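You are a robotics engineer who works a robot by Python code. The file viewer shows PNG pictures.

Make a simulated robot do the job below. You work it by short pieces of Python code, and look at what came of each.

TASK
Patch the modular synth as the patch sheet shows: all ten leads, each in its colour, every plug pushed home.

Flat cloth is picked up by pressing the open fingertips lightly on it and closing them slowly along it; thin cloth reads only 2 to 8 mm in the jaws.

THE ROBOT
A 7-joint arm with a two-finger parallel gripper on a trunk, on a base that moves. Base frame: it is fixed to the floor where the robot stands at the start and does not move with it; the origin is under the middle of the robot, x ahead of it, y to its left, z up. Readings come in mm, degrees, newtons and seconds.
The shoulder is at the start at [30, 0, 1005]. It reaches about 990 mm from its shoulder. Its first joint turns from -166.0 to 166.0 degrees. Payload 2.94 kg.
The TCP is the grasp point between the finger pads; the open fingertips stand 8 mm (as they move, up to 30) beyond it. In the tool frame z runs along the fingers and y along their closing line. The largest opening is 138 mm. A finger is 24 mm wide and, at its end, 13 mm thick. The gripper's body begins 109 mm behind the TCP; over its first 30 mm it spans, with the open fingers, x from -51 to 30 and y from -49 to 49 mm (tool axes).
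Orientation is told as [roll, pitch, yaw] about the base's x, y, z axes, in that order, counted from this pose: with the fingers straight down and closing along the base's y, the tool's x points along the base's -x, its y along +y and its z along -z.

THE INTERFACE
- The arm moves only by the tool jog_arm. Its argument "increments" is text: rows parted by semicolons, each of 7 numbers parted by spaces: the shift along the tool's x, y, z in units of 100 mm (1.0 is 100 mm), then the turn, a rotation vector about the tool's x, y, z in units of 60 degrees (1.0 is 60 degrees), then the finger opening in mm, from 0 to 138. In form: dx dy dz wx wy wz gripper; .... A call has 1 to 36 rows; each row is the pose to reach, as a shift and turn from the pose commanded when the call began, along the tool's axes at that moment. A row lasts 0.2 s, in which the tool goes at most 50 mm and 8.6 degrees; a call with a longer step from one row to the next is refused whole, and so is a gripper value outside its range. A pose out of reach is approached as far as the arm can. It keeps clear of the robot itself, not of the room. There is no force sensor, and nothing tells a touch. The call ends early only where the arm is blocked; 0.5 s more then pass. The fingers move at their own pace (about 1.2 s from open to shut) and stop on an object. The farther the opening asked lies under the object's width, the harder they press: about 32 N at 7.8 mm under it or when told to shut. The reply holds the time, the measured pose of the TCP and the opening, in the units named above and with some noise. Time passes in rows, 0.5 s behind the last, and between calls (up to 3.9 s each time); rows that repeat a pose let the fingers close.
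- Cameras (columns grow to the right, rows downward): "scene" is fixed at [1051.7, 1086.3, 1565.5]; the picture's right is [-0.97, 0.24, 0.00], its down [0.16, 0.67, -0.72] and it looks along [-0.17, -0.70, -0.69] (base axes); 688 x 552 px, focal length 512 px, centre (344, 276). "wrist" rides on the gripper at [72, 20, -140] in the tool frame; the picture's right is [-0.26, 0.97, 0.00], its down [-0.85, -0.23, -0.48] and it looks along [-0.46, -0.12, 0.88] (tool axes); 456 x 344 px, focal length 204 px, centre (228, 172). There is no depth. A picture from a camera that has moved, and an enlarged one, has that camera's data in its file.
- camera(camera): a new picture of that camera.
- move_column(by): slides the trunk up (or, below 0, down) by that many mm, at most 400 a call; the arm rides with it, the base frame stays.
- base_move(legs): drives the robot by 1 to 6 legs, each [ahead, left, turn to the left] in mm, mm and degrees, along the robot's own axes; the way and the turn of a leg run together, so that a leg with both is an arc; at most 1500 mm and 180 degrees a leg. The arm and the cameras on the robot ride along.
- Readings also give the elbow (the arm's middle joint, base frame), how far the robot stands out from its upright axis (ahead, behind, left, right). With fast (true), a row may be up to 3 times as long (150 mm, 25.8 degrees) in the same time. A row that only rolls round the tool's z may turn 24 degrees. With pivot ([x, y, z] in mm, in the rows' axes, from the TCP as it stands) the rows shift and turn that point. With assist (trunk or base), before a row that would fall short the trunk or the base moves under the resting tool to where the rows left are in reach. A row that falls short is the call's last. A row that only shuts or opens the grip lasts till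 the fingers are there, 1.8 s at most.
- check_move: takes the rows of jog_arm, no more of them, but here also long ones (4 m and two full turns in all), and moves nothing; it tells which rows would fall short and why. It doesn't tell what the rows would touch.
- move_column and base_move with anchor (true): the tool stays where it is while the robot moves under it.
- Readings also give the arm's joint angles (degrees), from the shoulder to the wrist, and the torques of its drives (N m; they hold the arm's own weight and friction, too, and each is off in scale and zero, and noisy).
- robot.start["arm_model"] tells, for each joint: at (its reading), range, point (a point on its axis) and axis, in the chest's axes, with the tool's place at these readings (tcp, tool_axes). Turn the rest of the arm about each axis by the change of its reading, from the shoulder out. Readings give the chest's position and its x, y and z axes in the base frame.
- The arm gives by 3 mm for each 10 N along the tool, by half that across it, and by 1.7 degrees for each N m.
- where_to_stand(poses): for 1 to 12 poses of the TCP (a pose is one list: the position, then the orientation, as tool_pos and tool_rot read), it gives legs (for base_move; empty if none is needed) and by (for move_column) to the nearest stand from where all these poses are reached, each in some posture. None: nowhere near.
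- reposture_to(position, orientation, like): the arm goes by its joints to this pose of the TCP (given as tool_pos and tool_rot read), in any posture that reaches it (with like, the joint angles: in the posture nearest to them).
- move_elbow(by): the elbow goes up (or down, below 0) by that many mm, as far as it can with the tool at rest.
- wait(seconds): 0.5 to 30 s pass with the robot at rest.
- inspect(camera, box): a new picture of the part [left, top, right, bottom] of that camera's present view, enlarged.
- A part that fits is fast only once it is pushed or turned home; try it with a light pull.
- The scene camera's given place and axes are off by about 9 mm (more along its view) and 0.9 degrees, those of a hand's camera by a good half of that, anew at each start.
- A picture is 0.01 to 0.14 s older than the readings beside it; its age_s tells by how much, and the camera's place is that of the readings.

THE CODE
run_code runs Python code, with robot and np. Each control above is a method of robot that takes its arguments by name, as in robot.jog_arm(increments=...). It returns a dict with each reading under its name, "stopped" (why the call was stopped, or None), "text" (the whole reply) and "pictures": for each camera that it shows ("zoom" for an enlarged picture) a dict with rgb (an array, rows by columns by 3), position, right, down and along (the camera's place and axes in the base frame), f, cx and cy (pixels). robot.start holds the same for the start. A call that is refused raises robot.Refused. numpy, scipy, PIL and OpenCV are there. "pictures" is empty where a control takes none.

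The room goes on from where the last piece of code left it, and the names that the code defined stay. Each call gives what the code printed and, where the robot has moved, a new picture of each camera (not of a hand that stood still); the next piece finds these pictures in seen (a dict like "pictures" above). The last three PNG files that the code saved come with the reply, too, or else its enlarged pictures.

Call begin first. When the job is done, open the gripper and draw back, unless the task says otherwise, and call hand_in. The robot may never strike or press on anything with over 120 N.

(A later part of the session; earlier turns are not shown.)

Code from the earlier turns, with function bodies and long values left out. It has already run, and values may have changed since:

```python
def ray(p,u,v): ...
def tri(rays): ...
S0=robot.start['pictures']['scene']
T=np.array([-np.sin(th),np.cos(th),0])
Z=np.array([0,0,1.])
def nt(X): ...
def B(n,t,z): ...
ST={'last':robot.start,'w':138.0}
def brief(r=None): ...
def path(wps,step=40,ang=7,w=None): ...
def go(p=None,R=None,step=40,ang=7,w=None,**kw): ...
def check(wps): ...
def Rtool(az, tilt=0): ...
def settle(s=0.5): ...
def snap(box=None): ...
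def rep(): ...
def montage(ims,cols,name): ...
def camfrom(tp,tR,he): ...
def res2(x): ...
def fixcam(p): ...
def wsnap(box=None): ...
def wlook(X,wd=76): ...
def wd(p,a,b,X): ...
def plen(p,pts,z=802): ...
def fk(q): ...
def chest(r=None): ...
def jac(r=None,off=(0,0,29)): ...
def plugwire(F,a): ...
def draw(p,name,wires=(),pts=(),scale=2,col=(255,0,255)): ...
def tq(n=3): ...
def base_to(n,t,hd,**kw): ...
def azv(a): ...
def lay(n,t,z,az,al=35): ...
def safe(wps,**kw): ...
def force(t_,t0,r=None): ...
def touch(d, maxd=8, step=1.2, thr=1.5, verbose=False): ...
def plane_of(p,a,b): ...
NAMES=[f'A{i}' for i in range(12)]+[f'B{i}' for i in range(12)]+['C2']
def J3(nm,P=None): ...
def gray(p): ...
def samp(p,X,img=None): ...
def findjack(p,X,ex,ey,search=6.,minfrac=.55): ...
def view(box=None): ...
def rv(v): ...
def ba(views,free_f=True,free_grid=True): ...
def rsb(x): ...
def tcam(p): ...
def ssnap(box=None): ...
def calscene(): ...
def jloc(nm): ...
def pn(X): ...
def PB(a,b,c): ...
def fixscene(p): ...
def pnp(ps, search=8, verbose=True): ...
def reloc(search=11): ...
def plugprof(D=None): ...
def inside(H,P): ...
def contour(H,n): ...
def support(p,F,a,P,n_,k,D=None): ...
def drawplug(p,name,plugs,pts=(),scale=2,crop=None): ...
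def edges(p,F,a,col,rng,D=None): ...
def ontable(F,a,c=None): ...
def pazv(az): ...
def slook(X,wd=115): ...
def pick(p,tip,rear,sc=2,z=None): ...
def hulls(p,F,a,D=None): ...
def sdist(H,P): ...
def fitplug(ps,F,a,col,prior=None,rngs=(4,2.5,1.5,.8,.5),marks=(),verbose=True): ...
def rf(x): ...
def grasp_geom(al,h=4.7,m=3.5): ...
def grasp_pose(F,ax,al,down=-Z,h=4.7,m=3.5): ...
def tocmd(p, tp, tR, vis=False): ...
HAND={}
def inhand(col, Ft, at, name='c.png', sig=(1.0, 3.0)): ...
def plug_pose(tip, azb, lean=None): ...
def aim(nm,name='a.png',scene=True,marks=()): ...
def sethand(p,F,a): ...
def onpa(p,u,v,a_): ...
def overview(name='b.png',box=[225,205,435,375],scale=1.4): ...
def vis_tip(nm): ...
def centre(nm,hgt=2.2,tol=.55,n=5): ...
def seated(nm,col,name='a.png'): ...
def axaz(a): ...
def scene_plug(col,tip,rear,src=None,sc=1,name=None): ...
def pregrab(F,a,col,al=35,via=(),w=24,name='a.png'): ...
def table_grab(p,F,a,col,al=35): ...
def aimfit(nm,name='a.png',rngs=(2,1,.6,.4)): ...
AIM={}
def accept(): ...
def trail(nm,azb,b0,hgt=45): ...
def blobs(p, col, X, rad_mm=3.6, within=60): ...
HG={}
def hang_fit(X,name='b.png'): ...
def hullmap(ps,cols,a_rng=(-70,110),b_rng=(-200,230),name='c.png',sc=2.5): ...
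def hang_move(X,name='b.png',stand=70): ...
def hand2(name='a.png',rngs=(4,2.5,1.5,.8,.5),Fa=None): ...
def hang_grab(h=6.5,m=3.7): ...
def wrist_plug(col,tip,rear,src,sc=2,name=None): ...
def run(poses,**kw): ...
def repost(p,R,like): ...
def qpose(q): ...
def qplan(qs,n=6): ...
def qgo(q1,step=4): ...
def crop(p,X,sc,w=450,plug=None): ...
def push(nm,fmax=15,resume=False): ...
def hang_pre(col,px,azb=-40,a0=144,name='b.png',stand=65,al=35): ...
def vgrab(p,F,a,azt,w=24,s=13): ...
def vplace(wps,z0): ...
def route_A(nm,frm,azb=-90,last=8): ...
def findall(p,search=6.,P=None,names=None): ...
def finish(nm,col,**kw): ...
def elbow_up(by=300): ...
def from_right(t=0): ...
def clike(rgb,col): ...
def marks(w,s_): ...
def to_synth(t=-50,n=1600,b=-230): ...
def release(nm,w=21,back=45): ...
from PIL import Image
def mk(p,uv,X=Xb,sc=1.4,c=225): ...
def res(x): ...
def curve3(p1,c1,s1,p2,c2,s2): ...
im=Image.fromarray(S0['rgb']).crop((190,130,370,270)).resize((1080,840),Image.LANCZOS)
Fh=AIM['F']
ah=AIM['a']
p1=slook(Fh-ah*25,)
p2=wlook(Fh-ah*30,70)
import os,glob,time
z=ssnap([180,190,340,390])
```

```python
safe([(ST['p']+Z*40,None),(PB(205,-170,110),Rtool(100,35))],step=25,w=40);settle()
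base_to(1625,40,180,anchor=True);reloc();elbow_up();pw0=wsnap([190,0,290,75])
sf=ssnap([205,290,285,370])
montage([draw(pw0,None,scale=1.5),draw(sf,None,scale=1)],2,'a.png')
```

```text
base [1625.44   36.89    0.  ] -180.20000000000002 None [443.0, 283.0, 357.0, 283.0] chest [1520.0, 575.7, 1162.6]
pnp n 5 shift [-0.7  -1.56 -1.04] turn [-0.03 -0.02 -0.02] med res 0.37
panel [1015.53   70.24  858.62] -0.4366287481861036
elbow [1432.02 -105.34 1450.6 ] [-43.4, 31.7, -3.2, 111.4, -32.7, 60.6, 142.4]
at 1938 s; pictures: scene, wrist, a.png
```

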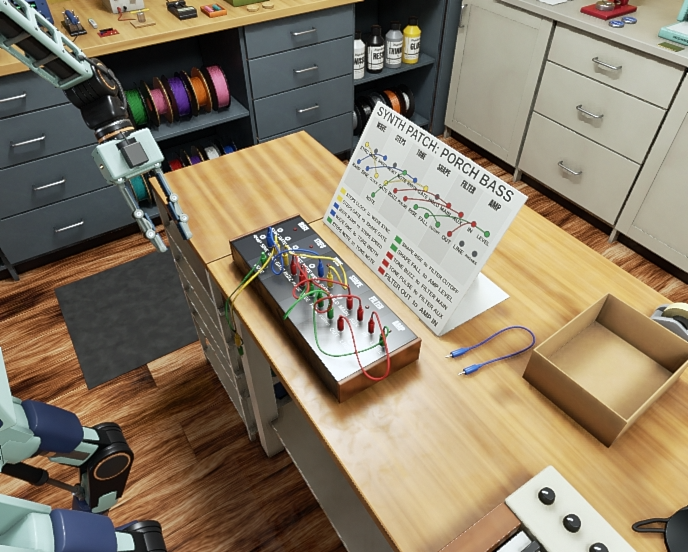

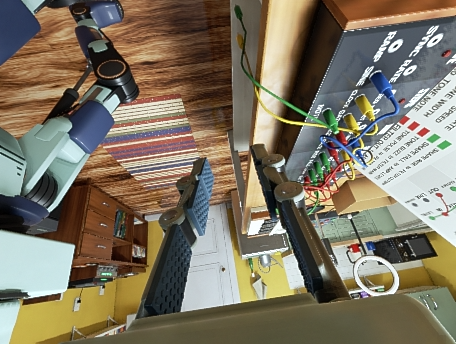

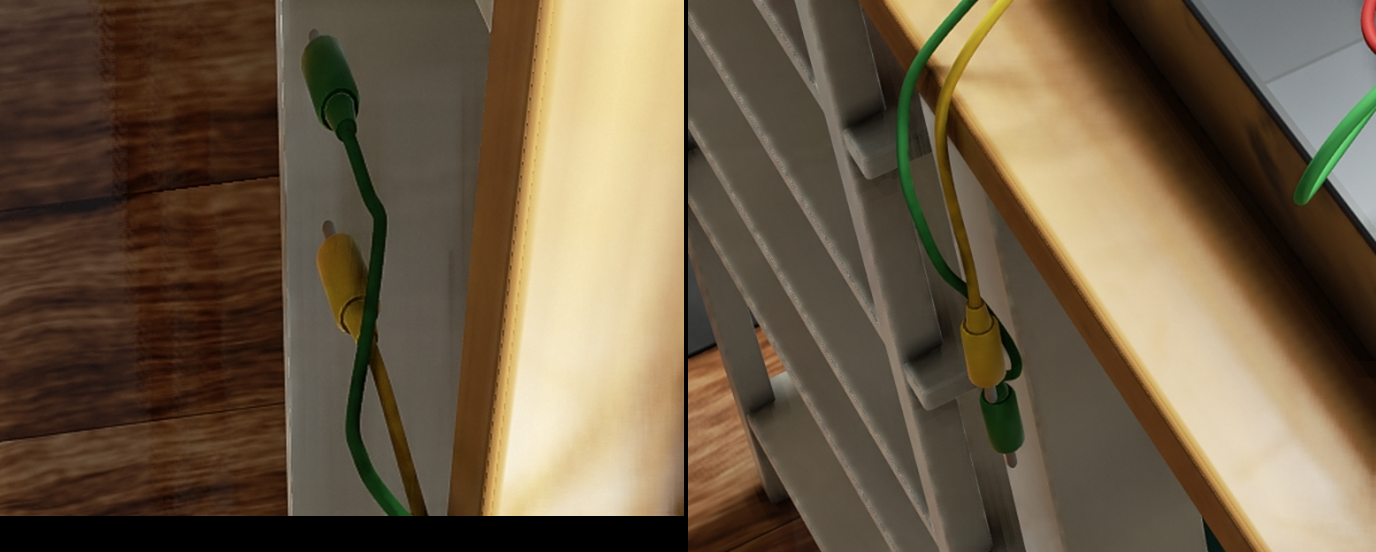

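```python
Xg,e=tri([ray(pw0,326/1.5,72/1.5),ray(sf,1003-688,424)]);print('green',pn(Xg),e)
Xy,e=tri([ray(pw0,342/1.5,272/1.5),ray(sf,983-688,355)]);print('yellow',pn(Xy),e)
azb=-30;HG.update(col='g',azb=azb,al=35)
gp,gR=grasp_pose(Xg-Z*13,-Z,35,down=-pazv(azb),h=6);pre=gp+pazv(azb)*60
w=[(PB(225,pn(pre)[1],-10),Rtool(115,35)),(pre,gR)];t_=check(w+[(gp,gR)]);print(pn(pre),t_)
if 'every' in t_:
    run(path(w,step=25,w=40));settle(1);brief();hang_fit(Xg,'b.png')
```

```text
green [ 140.46 -122.51 -243.12] [0.4, 0.4]
yellow [ 146.47 -105.09 -184.04] [0.5, 0.5]
[ 208.2  -161.1  -224.51] every row is in reach
t 1942.7 ntz [1222.85  -93.28  634.2 ] rot [0.1, -35.2, 168.8] w 39.7 q [-89.8, 94.2, -40.5, 116.7, -35.5, -16.5, 149.7] stop None
tri [ 139.34 -120.95 -239.8 ] [1.7, 1.7]
fit F [ 139.45 -122.46 -252.  ] a [ -2.3   2.7 -99.9] edges [76, 60] med 0.51
at 1943 s; pictures: scene, wrist, b.png
```

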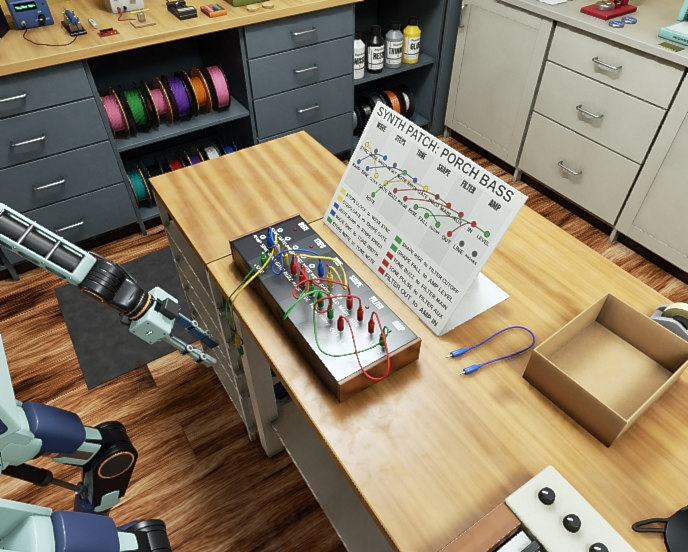

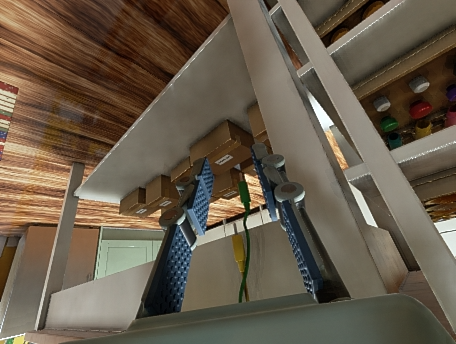

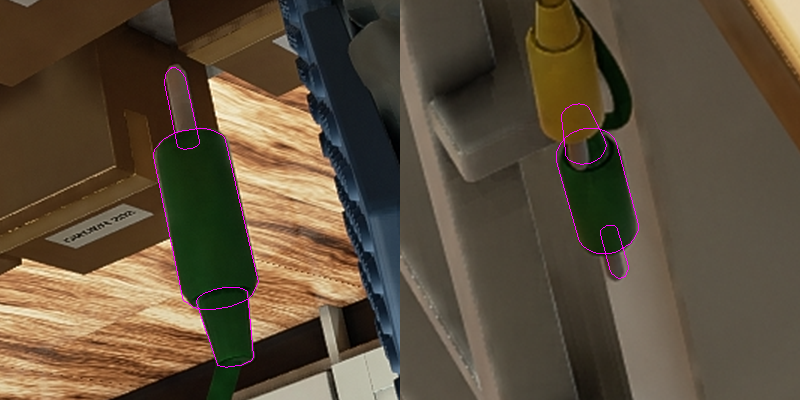

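```python
hang_grab()
bh=pn(ST['p']+ST['R']@HAND['F']);print(bh)
safe([plug_pose(PB(180,bh[1]-30,bh[2]+15),azb),plug_pose(PB(195,-170,-150),-45),plug_pose(PB(195,-170,-50),-60)],step=12,ang=4);settle();brief()
p=snap([195,135,271,192]);drawplug(tcam(p),'a.png',[(HAND['F'],HAND['a'])],scale=1.5);z=ssnap([160,190,340,390]);draw(z,'b.png',pts=[J3('C2')],scale=1.3)
```

```text
in tool [ 3.46  0.76 35.4 ] 37.4 want [ 3.94  0.45 36.08]
width 12.0
[ 139.39 -122.46 -251.45]
t 1954.6 ntz [1218.55 -117.21  850.5 ] rot [-0.4, -37.4, 138.9] w 12.0 q [-68.1, 47.3, -26.3, 117.0, -29.3, 35.0, 134.1] stop None
at 1955 s; pictures: scene, wrist, a.png, b.png
```

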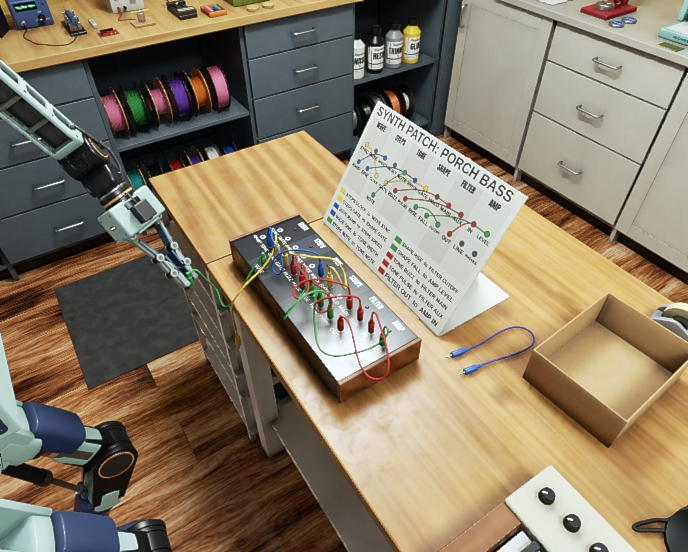

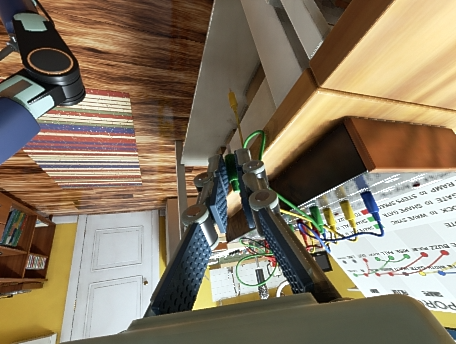

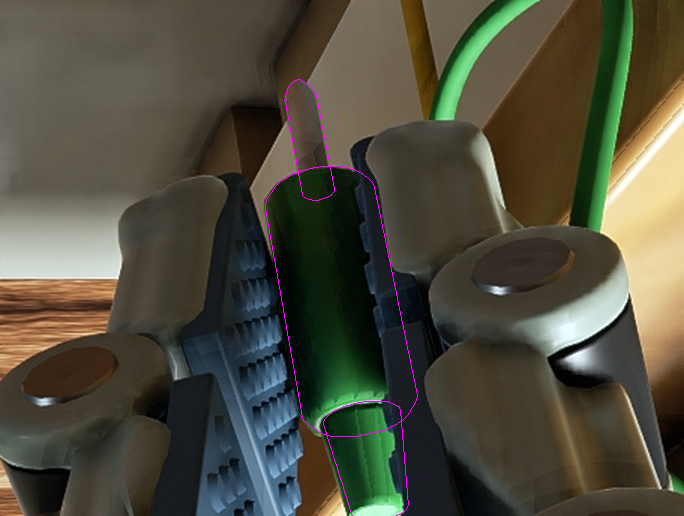

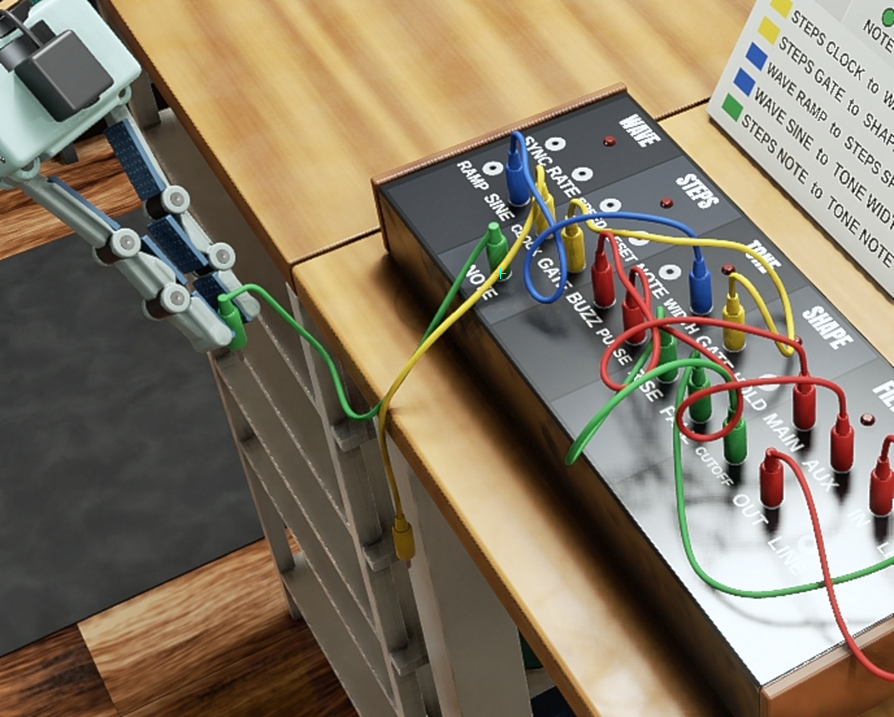

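```python
safe([plug_pose(PB(180,-195,20),-75),plug_pose(PB(140,-215,60),-85)],step=15,ang=4);settle();z1=ssnap([160,170,340,370])
base_to(1590,-40,180,anchor=True);elbow_up()
safe([plug_pose(PB(90,-215,90),-85),plug_pose(PB(20,-200,125),-90)],step=15,ang=4);settle(1);reloc();brief();z2=ssnap([190,160,370,360]);montage([z1,z2],2,'a.png')
```

```text
base [1587.98  -36.97    0.  ] -180.6 None [475.0, 283.0, 354.0, 283.0] chest [1510.2, 490.5, 1149.1]
elbow [1395.99 -217.86 1420.2 ] [-50.9, 36.3, -17.7, 105.0, -24.6, 62.3, 135.7]
pnp n 3 shift [0.41 1.23 0.68] turn [ 0.02  0.03 -0.06] med res 0.15
panel [1014.92   69.    857.93] -0.3804059030775058
t 1967.3 ntz [1034.03 -148.07 1026.3 ] rot [0.2, -37.5, 109.0] w 12.0 q [-39.8, 44.7, -19.2, 76.6, -21.1, 77.6, 121.6] stop None
at 1967 s; pictures: scene, wrist, a.png
```

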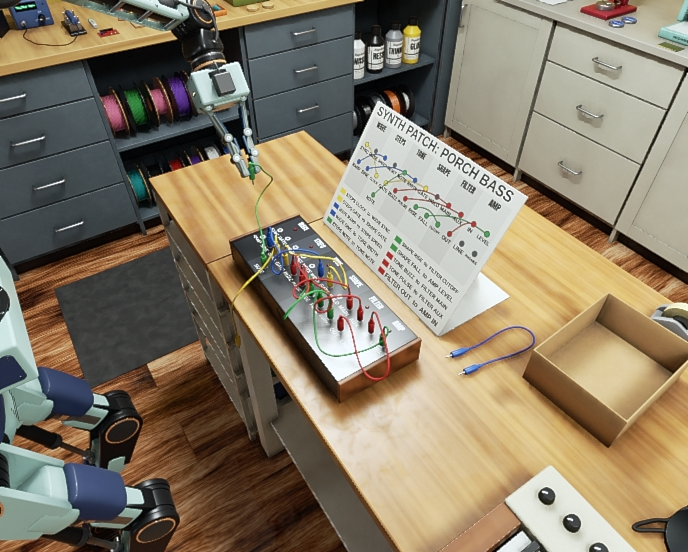

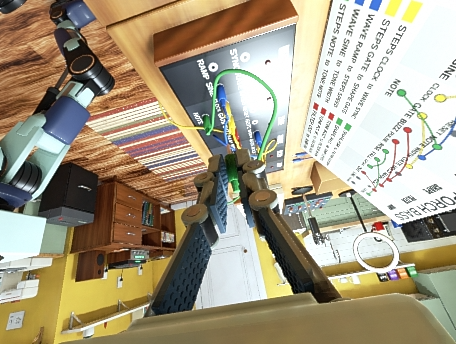

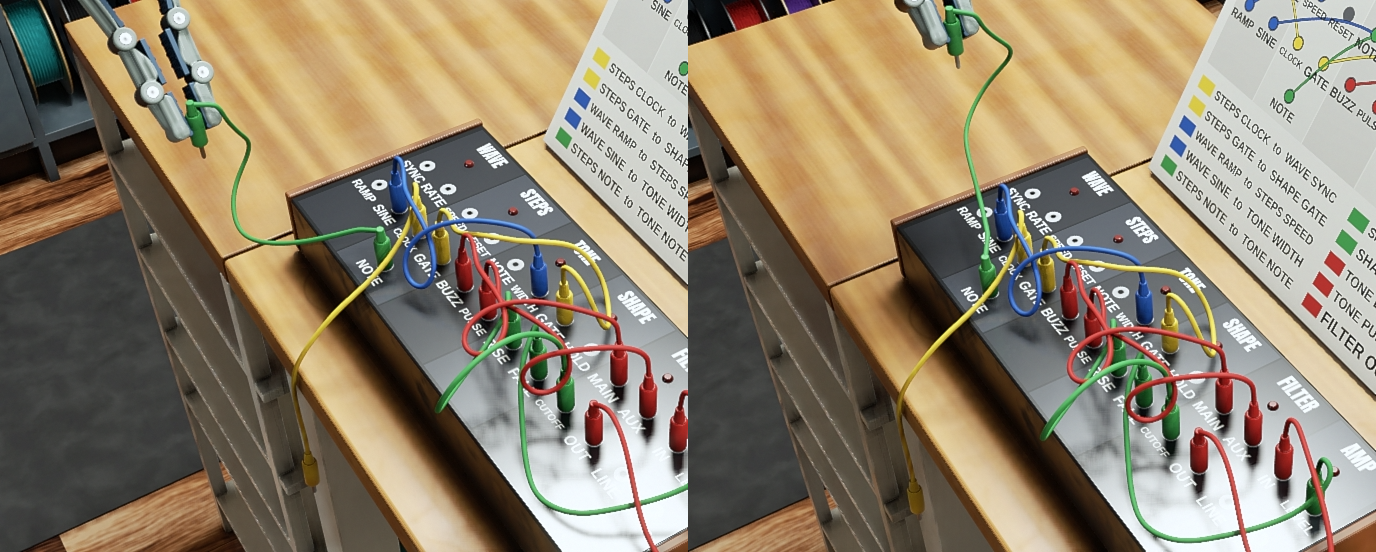

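```python
safe([plug_pose(PB(20,-120,160),-90),plug_pose(PB(20,-10,150),-90),plug_pose(PB(10,20,110),-90)],step=15,ang=4);settle(1);z1=ssnap([205,170,385,350]);w1=wsnap()
safe([plug_pose(PB(-20,-40,100),-90),plug_pose(PB(-23,-70,85),-90)],step=10,ang=4);settle(1);reloc();brief();z2=ssnap([205,170,385,350]);montage([z1,z2],2,'a.png');w2=wsnap([140,20,330,200]);draw(w2,'b.png',pts=[J3(n) for n in NAMES],scale=2)
```

```text
pnp n 3 shift [ 0.21 -0.93 -1.25] turn [-0.01 -0.    0.08] med res 0.49
panel [1014.8    69.9   859.18] -0.45805389053788764
t 1977.3 ntz [991.2  -18.59 988.6 ] rot [0.2, -37.5, 109.0] w 12.0 q [-28.2, 47.1, -21.3, 80.0, -23.4, 65.3, 114.0] stop None
at 1977 s; pictures: scene, wrist, a.png, b.png
```

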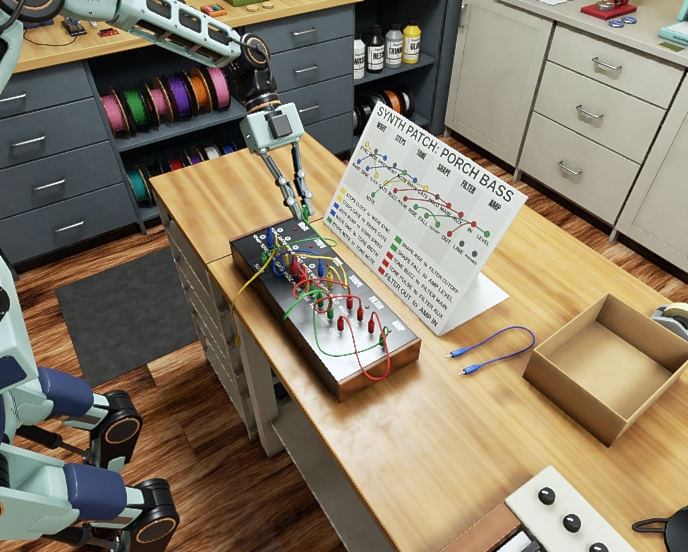

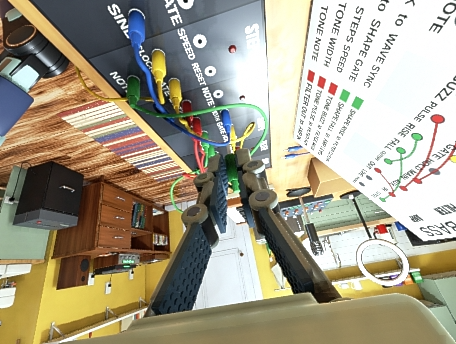

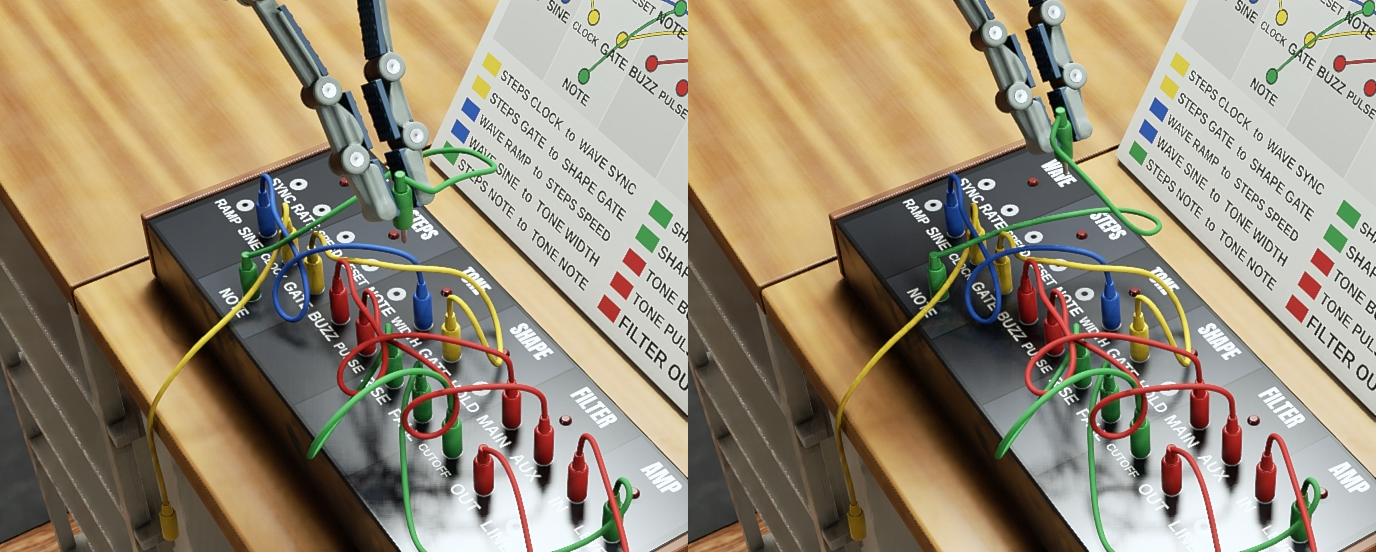

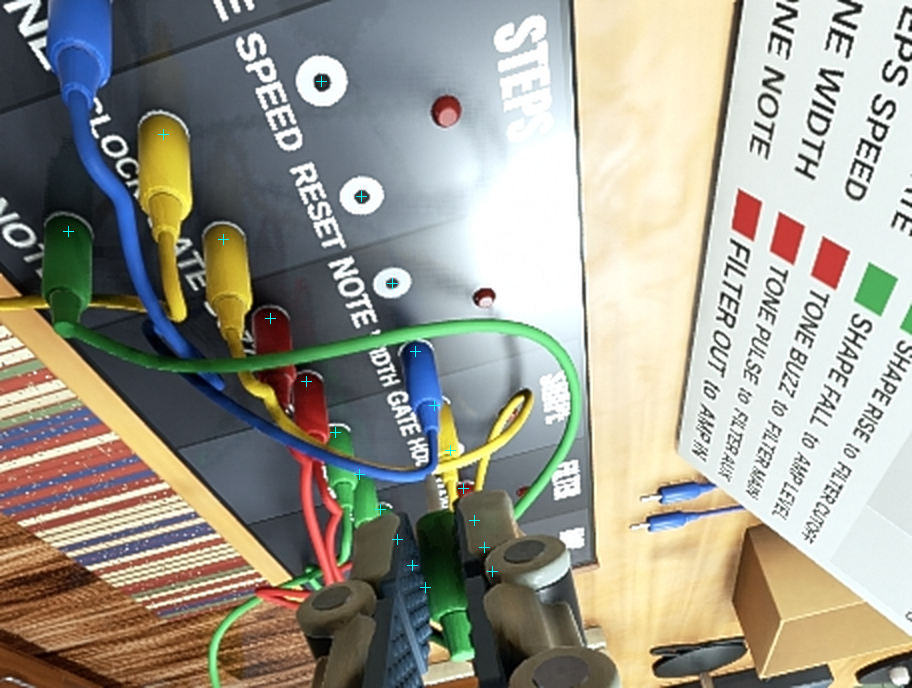

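```python
curve3(w2,[(150,362),(250,365),(350,346),(420,332),(500,327),(560,360),(572,430),(530,500)],2,z2,[(248,257),(290,242),(330,226),(380,215),(430,211),(462,215),(471,228),(455,233),(430,220),(400,180),(375,155),(370,135)],1)
safe([plug_pose(PB(-22,-54,80),-90),plug_pose(PB(-22,-54,45),-90)],step=8);settle(1);z1=ssnap([235,200,365,320]);w1=wsnap([160,60,310,180]);montage([draw(z1,None,pts=[J3('A4')],scale=1.2),draw(w1,None,pts=[J3('A4')],scale=1.8)],2,'a.png')
```

```text
(150, 362) [ 42. -90.  43.] [0.1, 0.1]
(250, 365) [ 17. -84.  48.] [0.1, 0.1]
(350, 346) [-10. -81.  47.] [0.2, 0.2]
(420, 332) [-29. -77.  46.] [0.1, 0.1]
(500, 327) [-49. -81.  55.] [0.0, 0.0]
(560, 360) [-65. -52.  48.] [0.0, 0.0]
(572, 430) [-64. -31.  58.] [0.9, 0.9]
(530, 500) [-47. -25.  75.] [0.1, 0.1]
at 1981 s; pictures: scene, wrist, a.png
```

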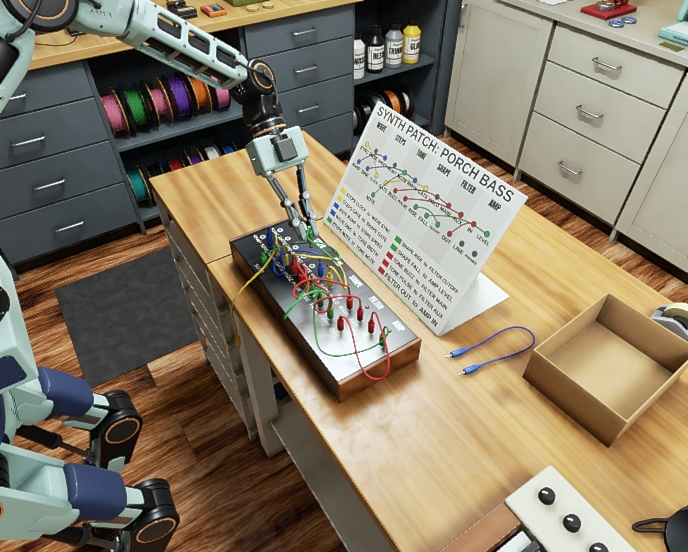

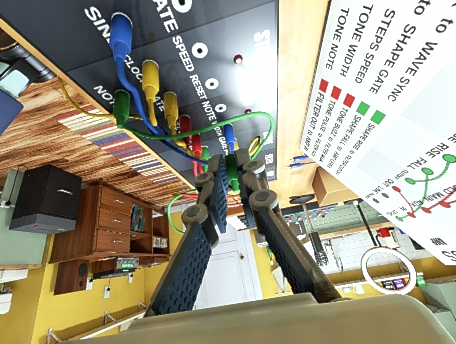

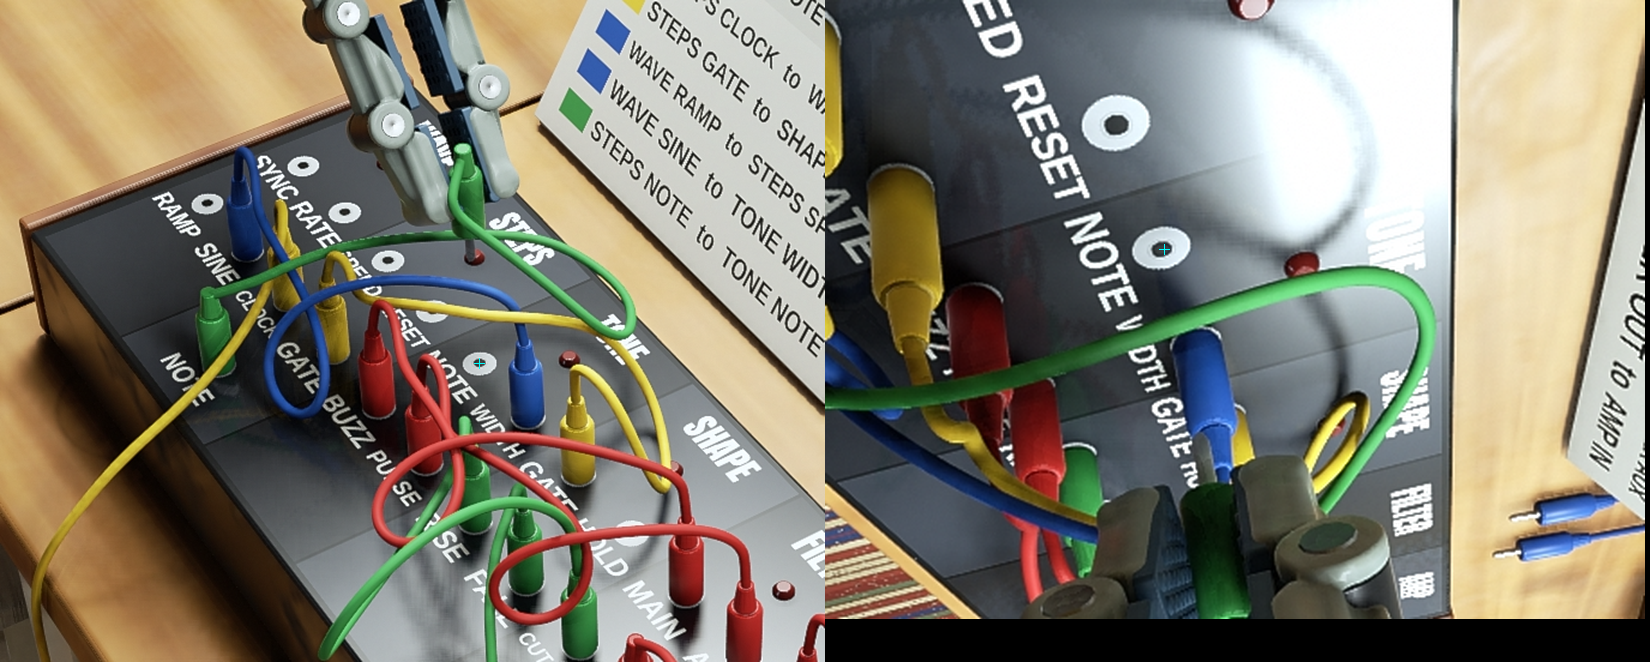

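```python
safe([plug_pose(J3('A4')+Z*8,-90)],step=6);settle(1);brief();aimfit('A4');z1=ssnap([235,200,365,320]);draw(z1,'b.png',pts=[J3('A4')],scale=1.3)
```

```text
t 1983.7 ntz [993.37  -0.38 911.2 ] rot [0.2, -37.6, 109.0] w 12.0 q [-26.9, 53.8, -21.7, 82.2, -23.2, 56.9, 116.9] stop None
pnp n 5 shift [-1.13  0.98  0.59] turn [0.   0.   0.09] med res 0.23
by hand model: tip [-1.03  0.45  8.9 ] axis [ -0.06   0.11 -57.3 ]
fit F [-22.17 -51.67  22.61] a [  -0.9    0.8 -100. ] edges [26, 43] med 0.88
tip [-1.3  -0.56  8.81]
at 1984 s; pictures: scene, wrist, a.png, b.png
```

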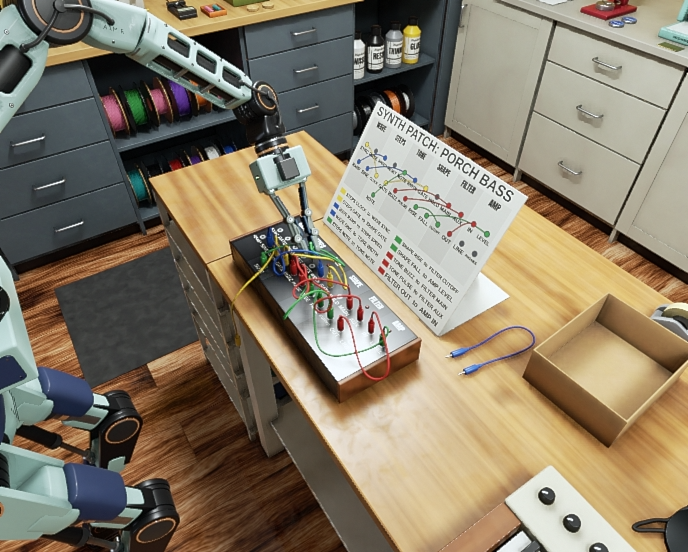

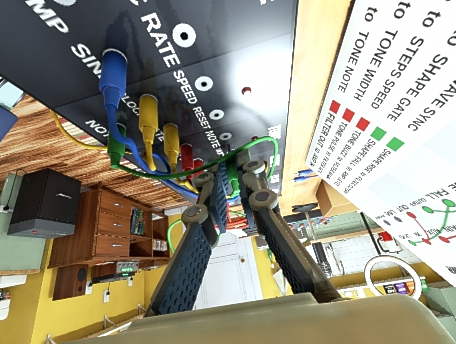

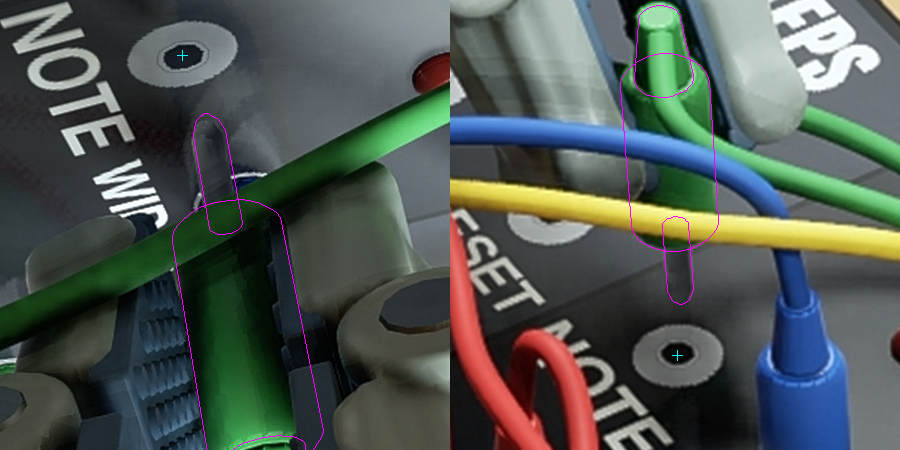

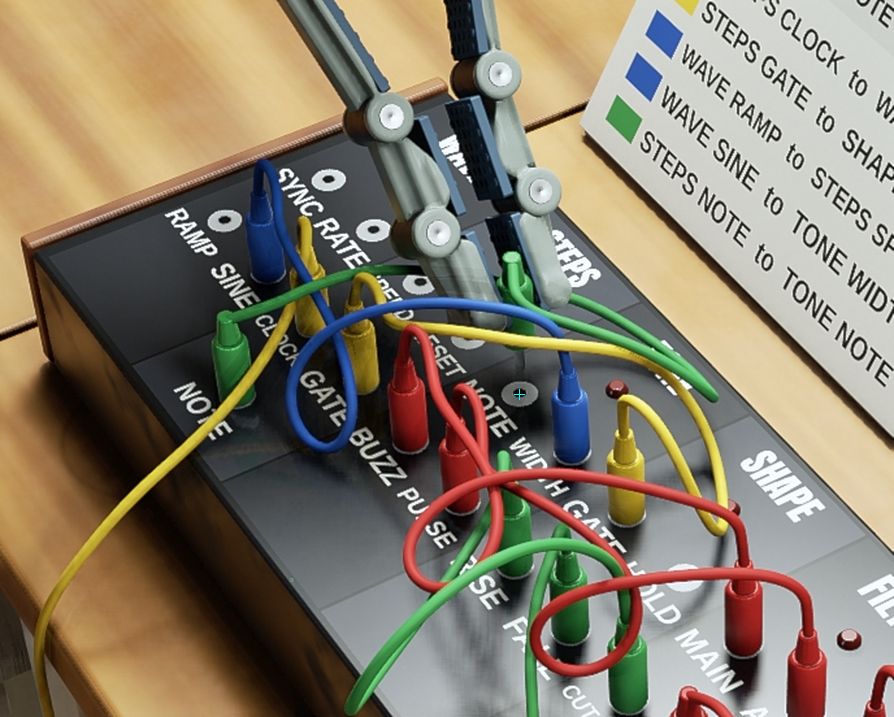

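```python
accept();finish('A4','g');z=overview('b.png',[225,190,385,340],1.5)
```

```text
hand [ 4.39  0.51 34.81] 37.0
centre [-1.31 -0.58  8.84]
centre [ 0.29 -0.71  2.77]
centre [-0.03  1.33  1.41]
centre [ 0.32 -0.66  2.71]
centre [-0.01  1.43  2.33]
N/depth 0/-2.7 2/-4.1 2/-6.5 3/-7.7 5/-8.7 7/-9.7 9/-10.5 7/-13.1 7/-14.5 12/-14.5 16/-14.6 tip [ -0.37  -0.02 -14.59] f [ 1.45 -0.81 15.92]
pull 1.3 N, tip [ -0.28  -0.07 -14.56]
pressed again 10.5 [ -0.27  -0.04 -14.59]
A4 seat [ 0.08  0.18 -0.06] [ -0.23   1.54 -57.28]
at 2018 s; pictures: scene, wrist, a.png, b.png
```

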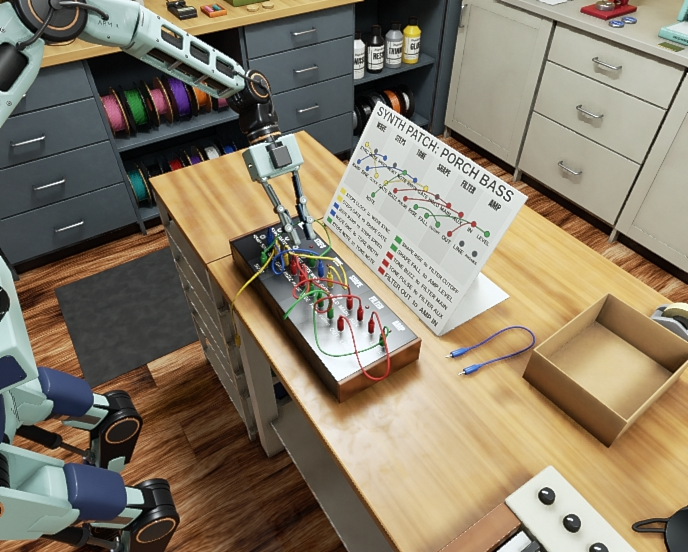

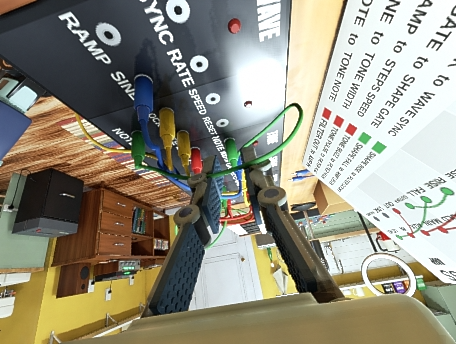

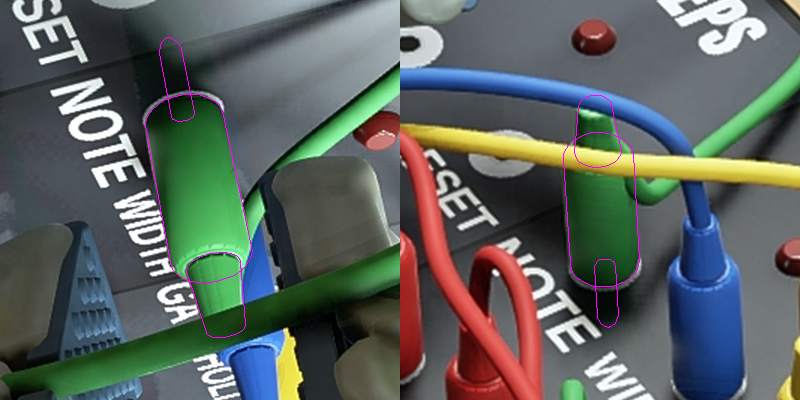

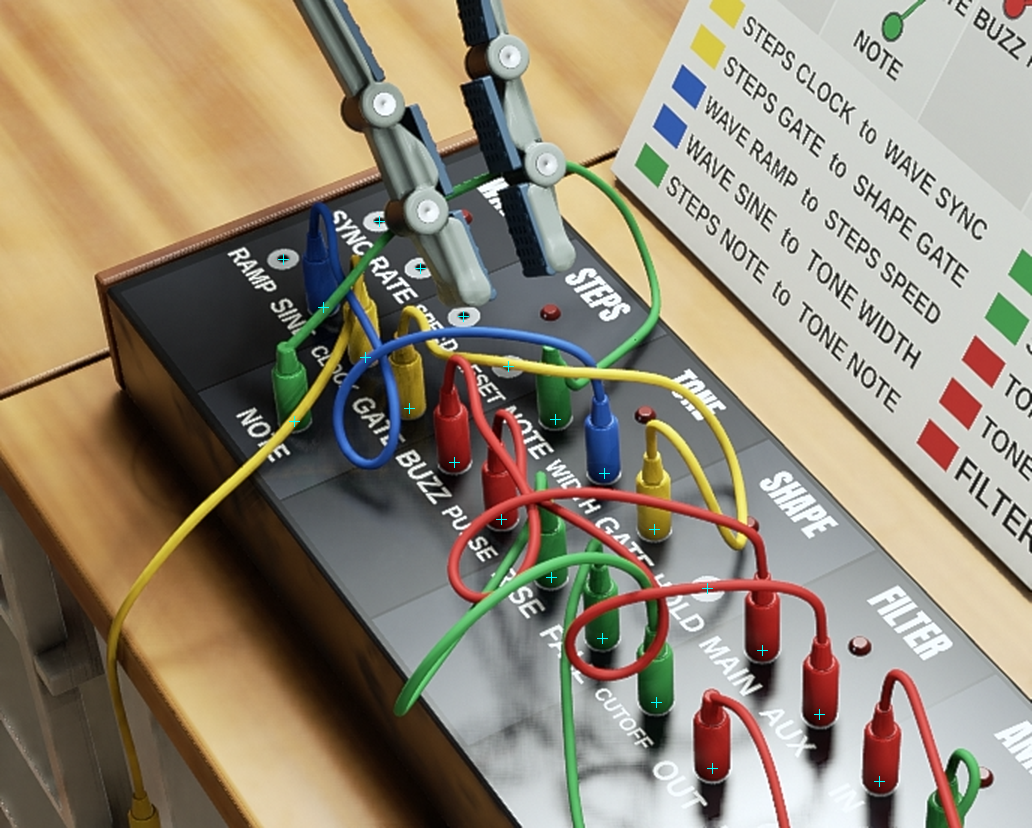

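```python
t0=tq(2);go(ST['p']+Z*40,step=8);print(force(tq(2),t0));z1=ssnap([215,160,375,330])
go(ST['p']+Z*50,step=10);settle();print(force(tq(2),t0));z2=ssnap([215,160,375,330]);montage([z1,z2],2,'a.png')
```

```text
[-0.01 -0.36  0.92]
[ 0.1  -0.31  0.77]
at 2024 s; pictures: scene, wrist, a.png
```

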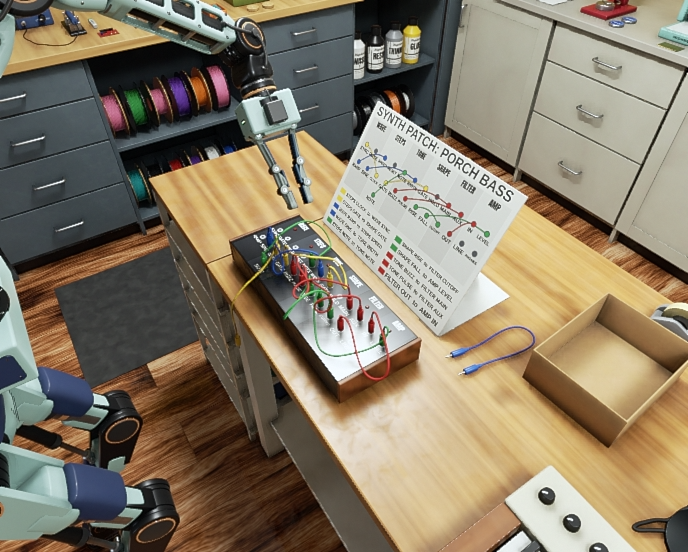

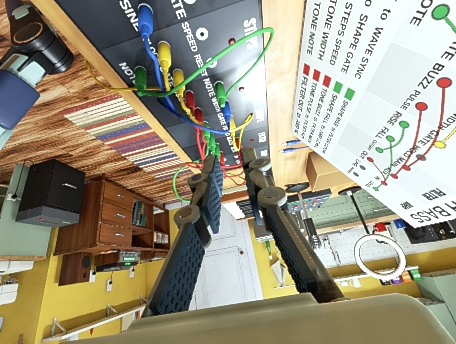

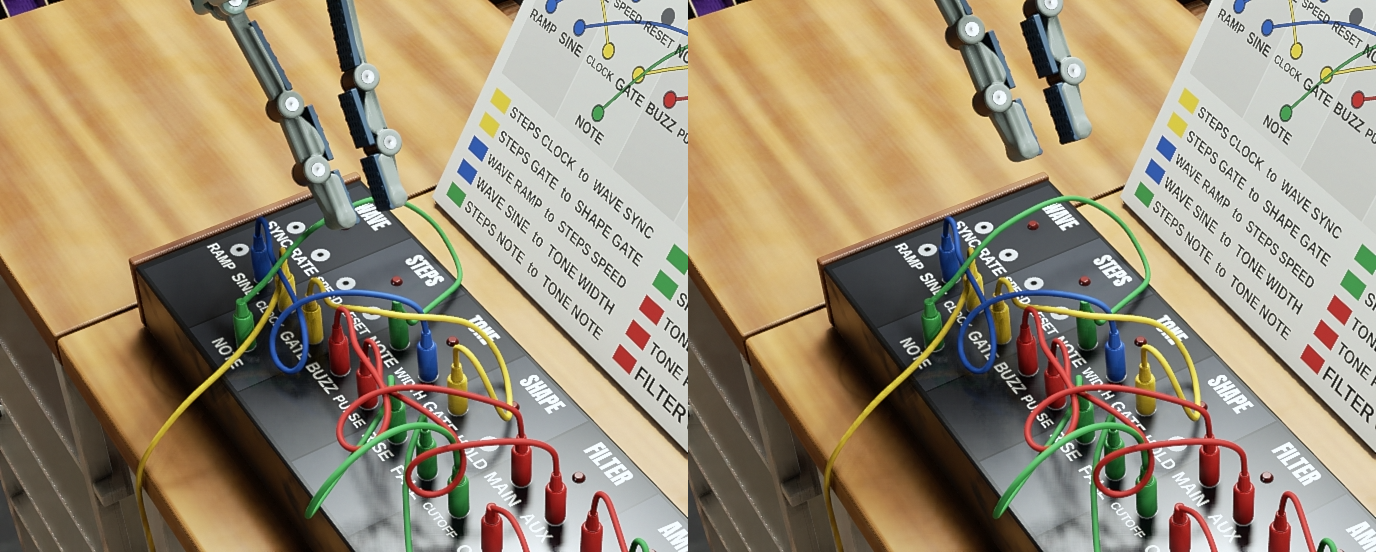

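```python
safe([(B(1100,0,1100),Rtool(110,10))],step=20,ang=5,w=30);elbow_up()
base_to(1570,-35,180);base_to(1570,330,180)
safe([(B(1050,250,1060),Rtool(170,0))],step=20,ang=6);settle(1);brief();elbow_up()
F,a=scene_plug('b',(459,374),(479,366.5),name='c.png');print(nt(F),axaz(a))
F2,a2=scene_plug('b',(446,357),(469,349));print(nt(F2),axaz(a2))
p=wsnap();draw(p,'a.png',pts=[F,F-a*36,F2]+[J3(n) for n in NAMES],scale=2)
```

```text
elbow [1444.11  -55.95 1492.3 ] [-13.0, 13.1, -13.7, 103.6, -7.5, 60.3, 73.0]
base [1571.44  -39.09    0.  ] -180.20000000000002 None [536.0, 283.0, 283.0, 283.0] chest [1493.6, 485.5, 1150.0]
base [1570.46  330.84    0.  ] -180.0 None [536.0, 283.0, 283.0, 283.0] chest [1369.9, 831.0, 1149.8]
t 2037.3 ntz [1050.15  249.66 1058.6 ] rot [-0.1, 0.0, -170.8] w 29.7 q [-8.9, 22.7, 0.7, 95.8, -0.4, 61.4, 19.8] stop None
elbow [1369.86  299.49 1469.6 ] [-8.9, 22.7, 0.7, 95.8, -0.4, 61.4, 19.8]
fit F [-131.9   285.75  -51.45] a [ 98.9 -14.9   0. ] edges [63] med 0.47
[885.19 356.7  807.73] -9.055910119633856
fit F [-138.56  245.    -51.45] a [ 98.3 -18.3   0. ] edges [63] med 0.61
[878.2  316.   807.73] -11.017271081745273
at 2038 s; pictures: scene, wrist, c.png, a.png
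```

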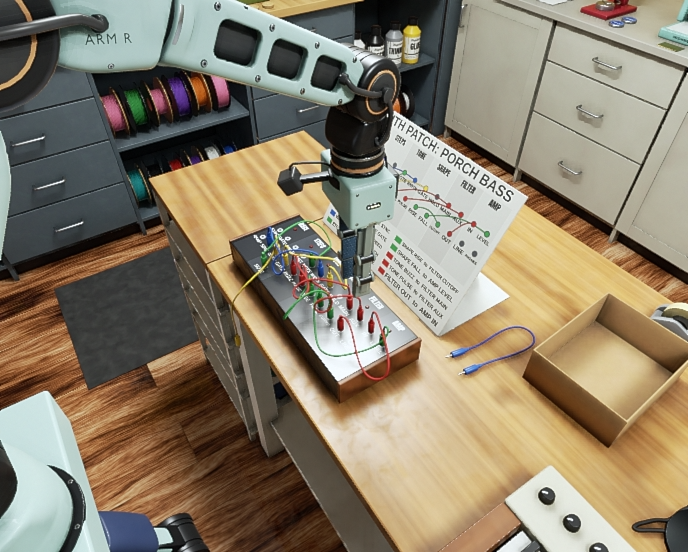

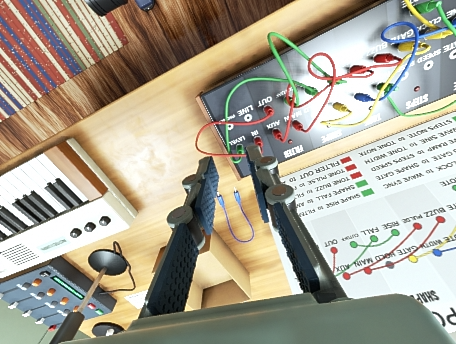

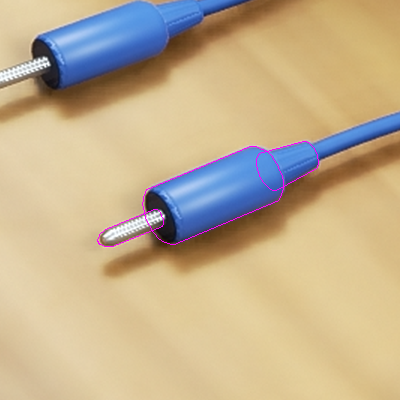

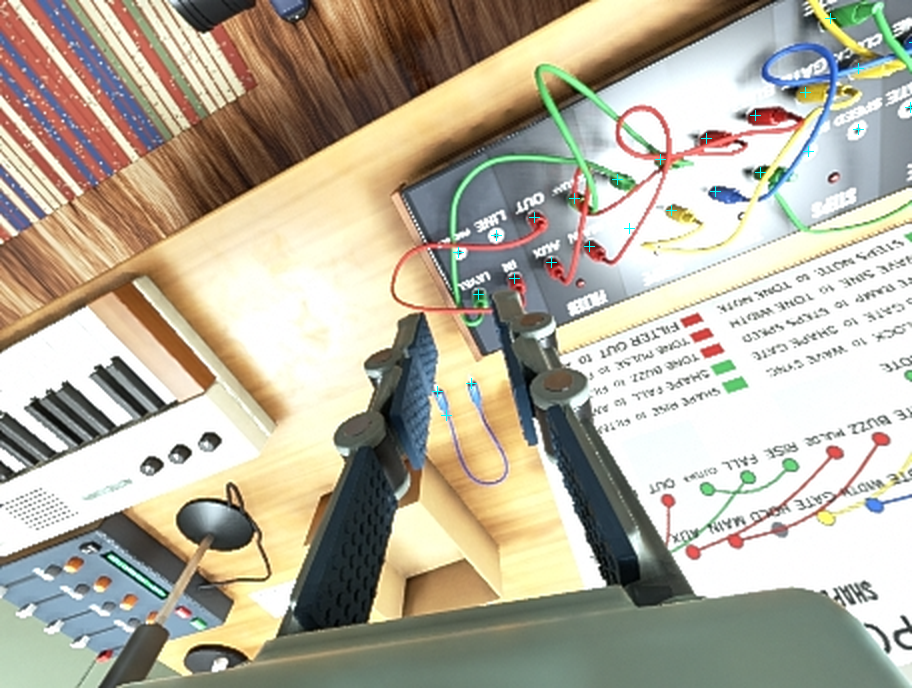

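```python
reloc();azt=axaz(a)+180
c=F-a*13;safe([(B(980,370,1000),Rtool(azt,0)),(c+Z*75+T*5,Rtool(azt,0))],step=20,w=26);settle(1);brief()
p=wlook(F-a*10,90);F,a=fitplug([p],F,a,'b',prior=ontable);drawplug(p,'a.png',[(F,a)],scale=1.3);print(nt(F),axaz(a))
```

```text
pnp n 3 shift [0.67 0.29 1.12] turn [-0.08 -0.02 -0.  ] med res 0.69
panel [1014.14   69.62  858.06] -0.45356825810619816
t 2043.9 ntz [873.62 364.94 881.5 ] rot [0.0, 0.2, -169.8] w 25.6 q [2.5, 63.9, -1.0, 52.3, 1.0, 64.0, 5.6] stop None
fit F [-131.44  285.16  -51.45] a [ 99.  -14.4   0. ] edges [59] med 0.29
[884.97 355.81 806.6 ] -8.743641657027565
at 2044 s; pictures: scene, wrist, a.png
```

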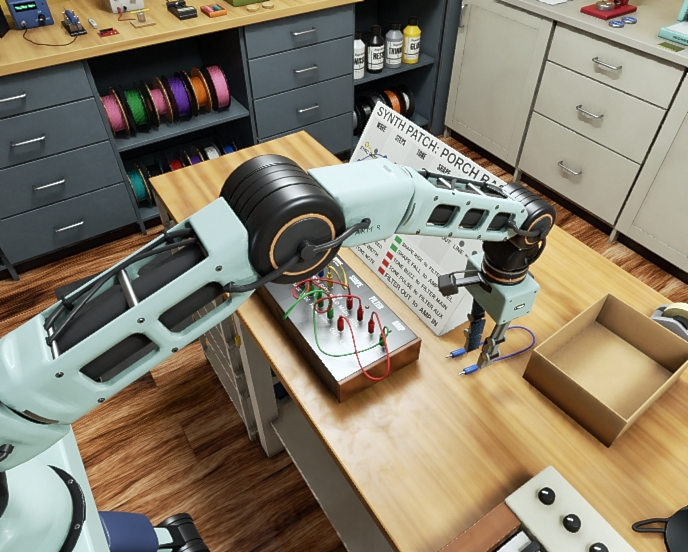

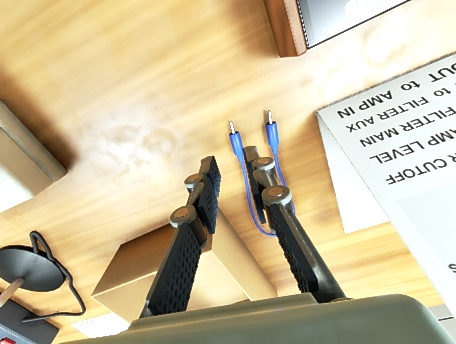

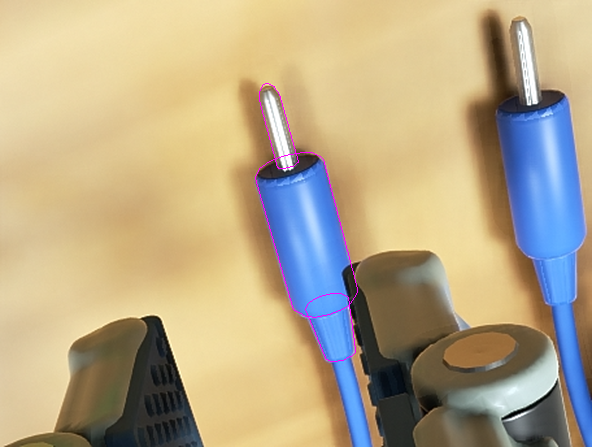

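```python
z0=vgrab(p,F,a,axaz(a)+180)
vplace([(940,420,150,15),(1000,450,100,15),(1020,420,60,8),(1005,375,55,3)],z0);brief()
pv=wsnap([130,60,330,210]);draw(pv,'a.png',scale=2)
```

```text
touch 4.8 3.6
width 11.5
t 2064.7 ntz [1003.45  374.45  899.5 ] rot [0.0, 0.2, 74.4] w 25.7 q [-15.8, 45.3, -29.2, 93.6, 27.9, 48.4, 99.9] stop None
at 2065 s; pictures: scene, wrist, a.png
```

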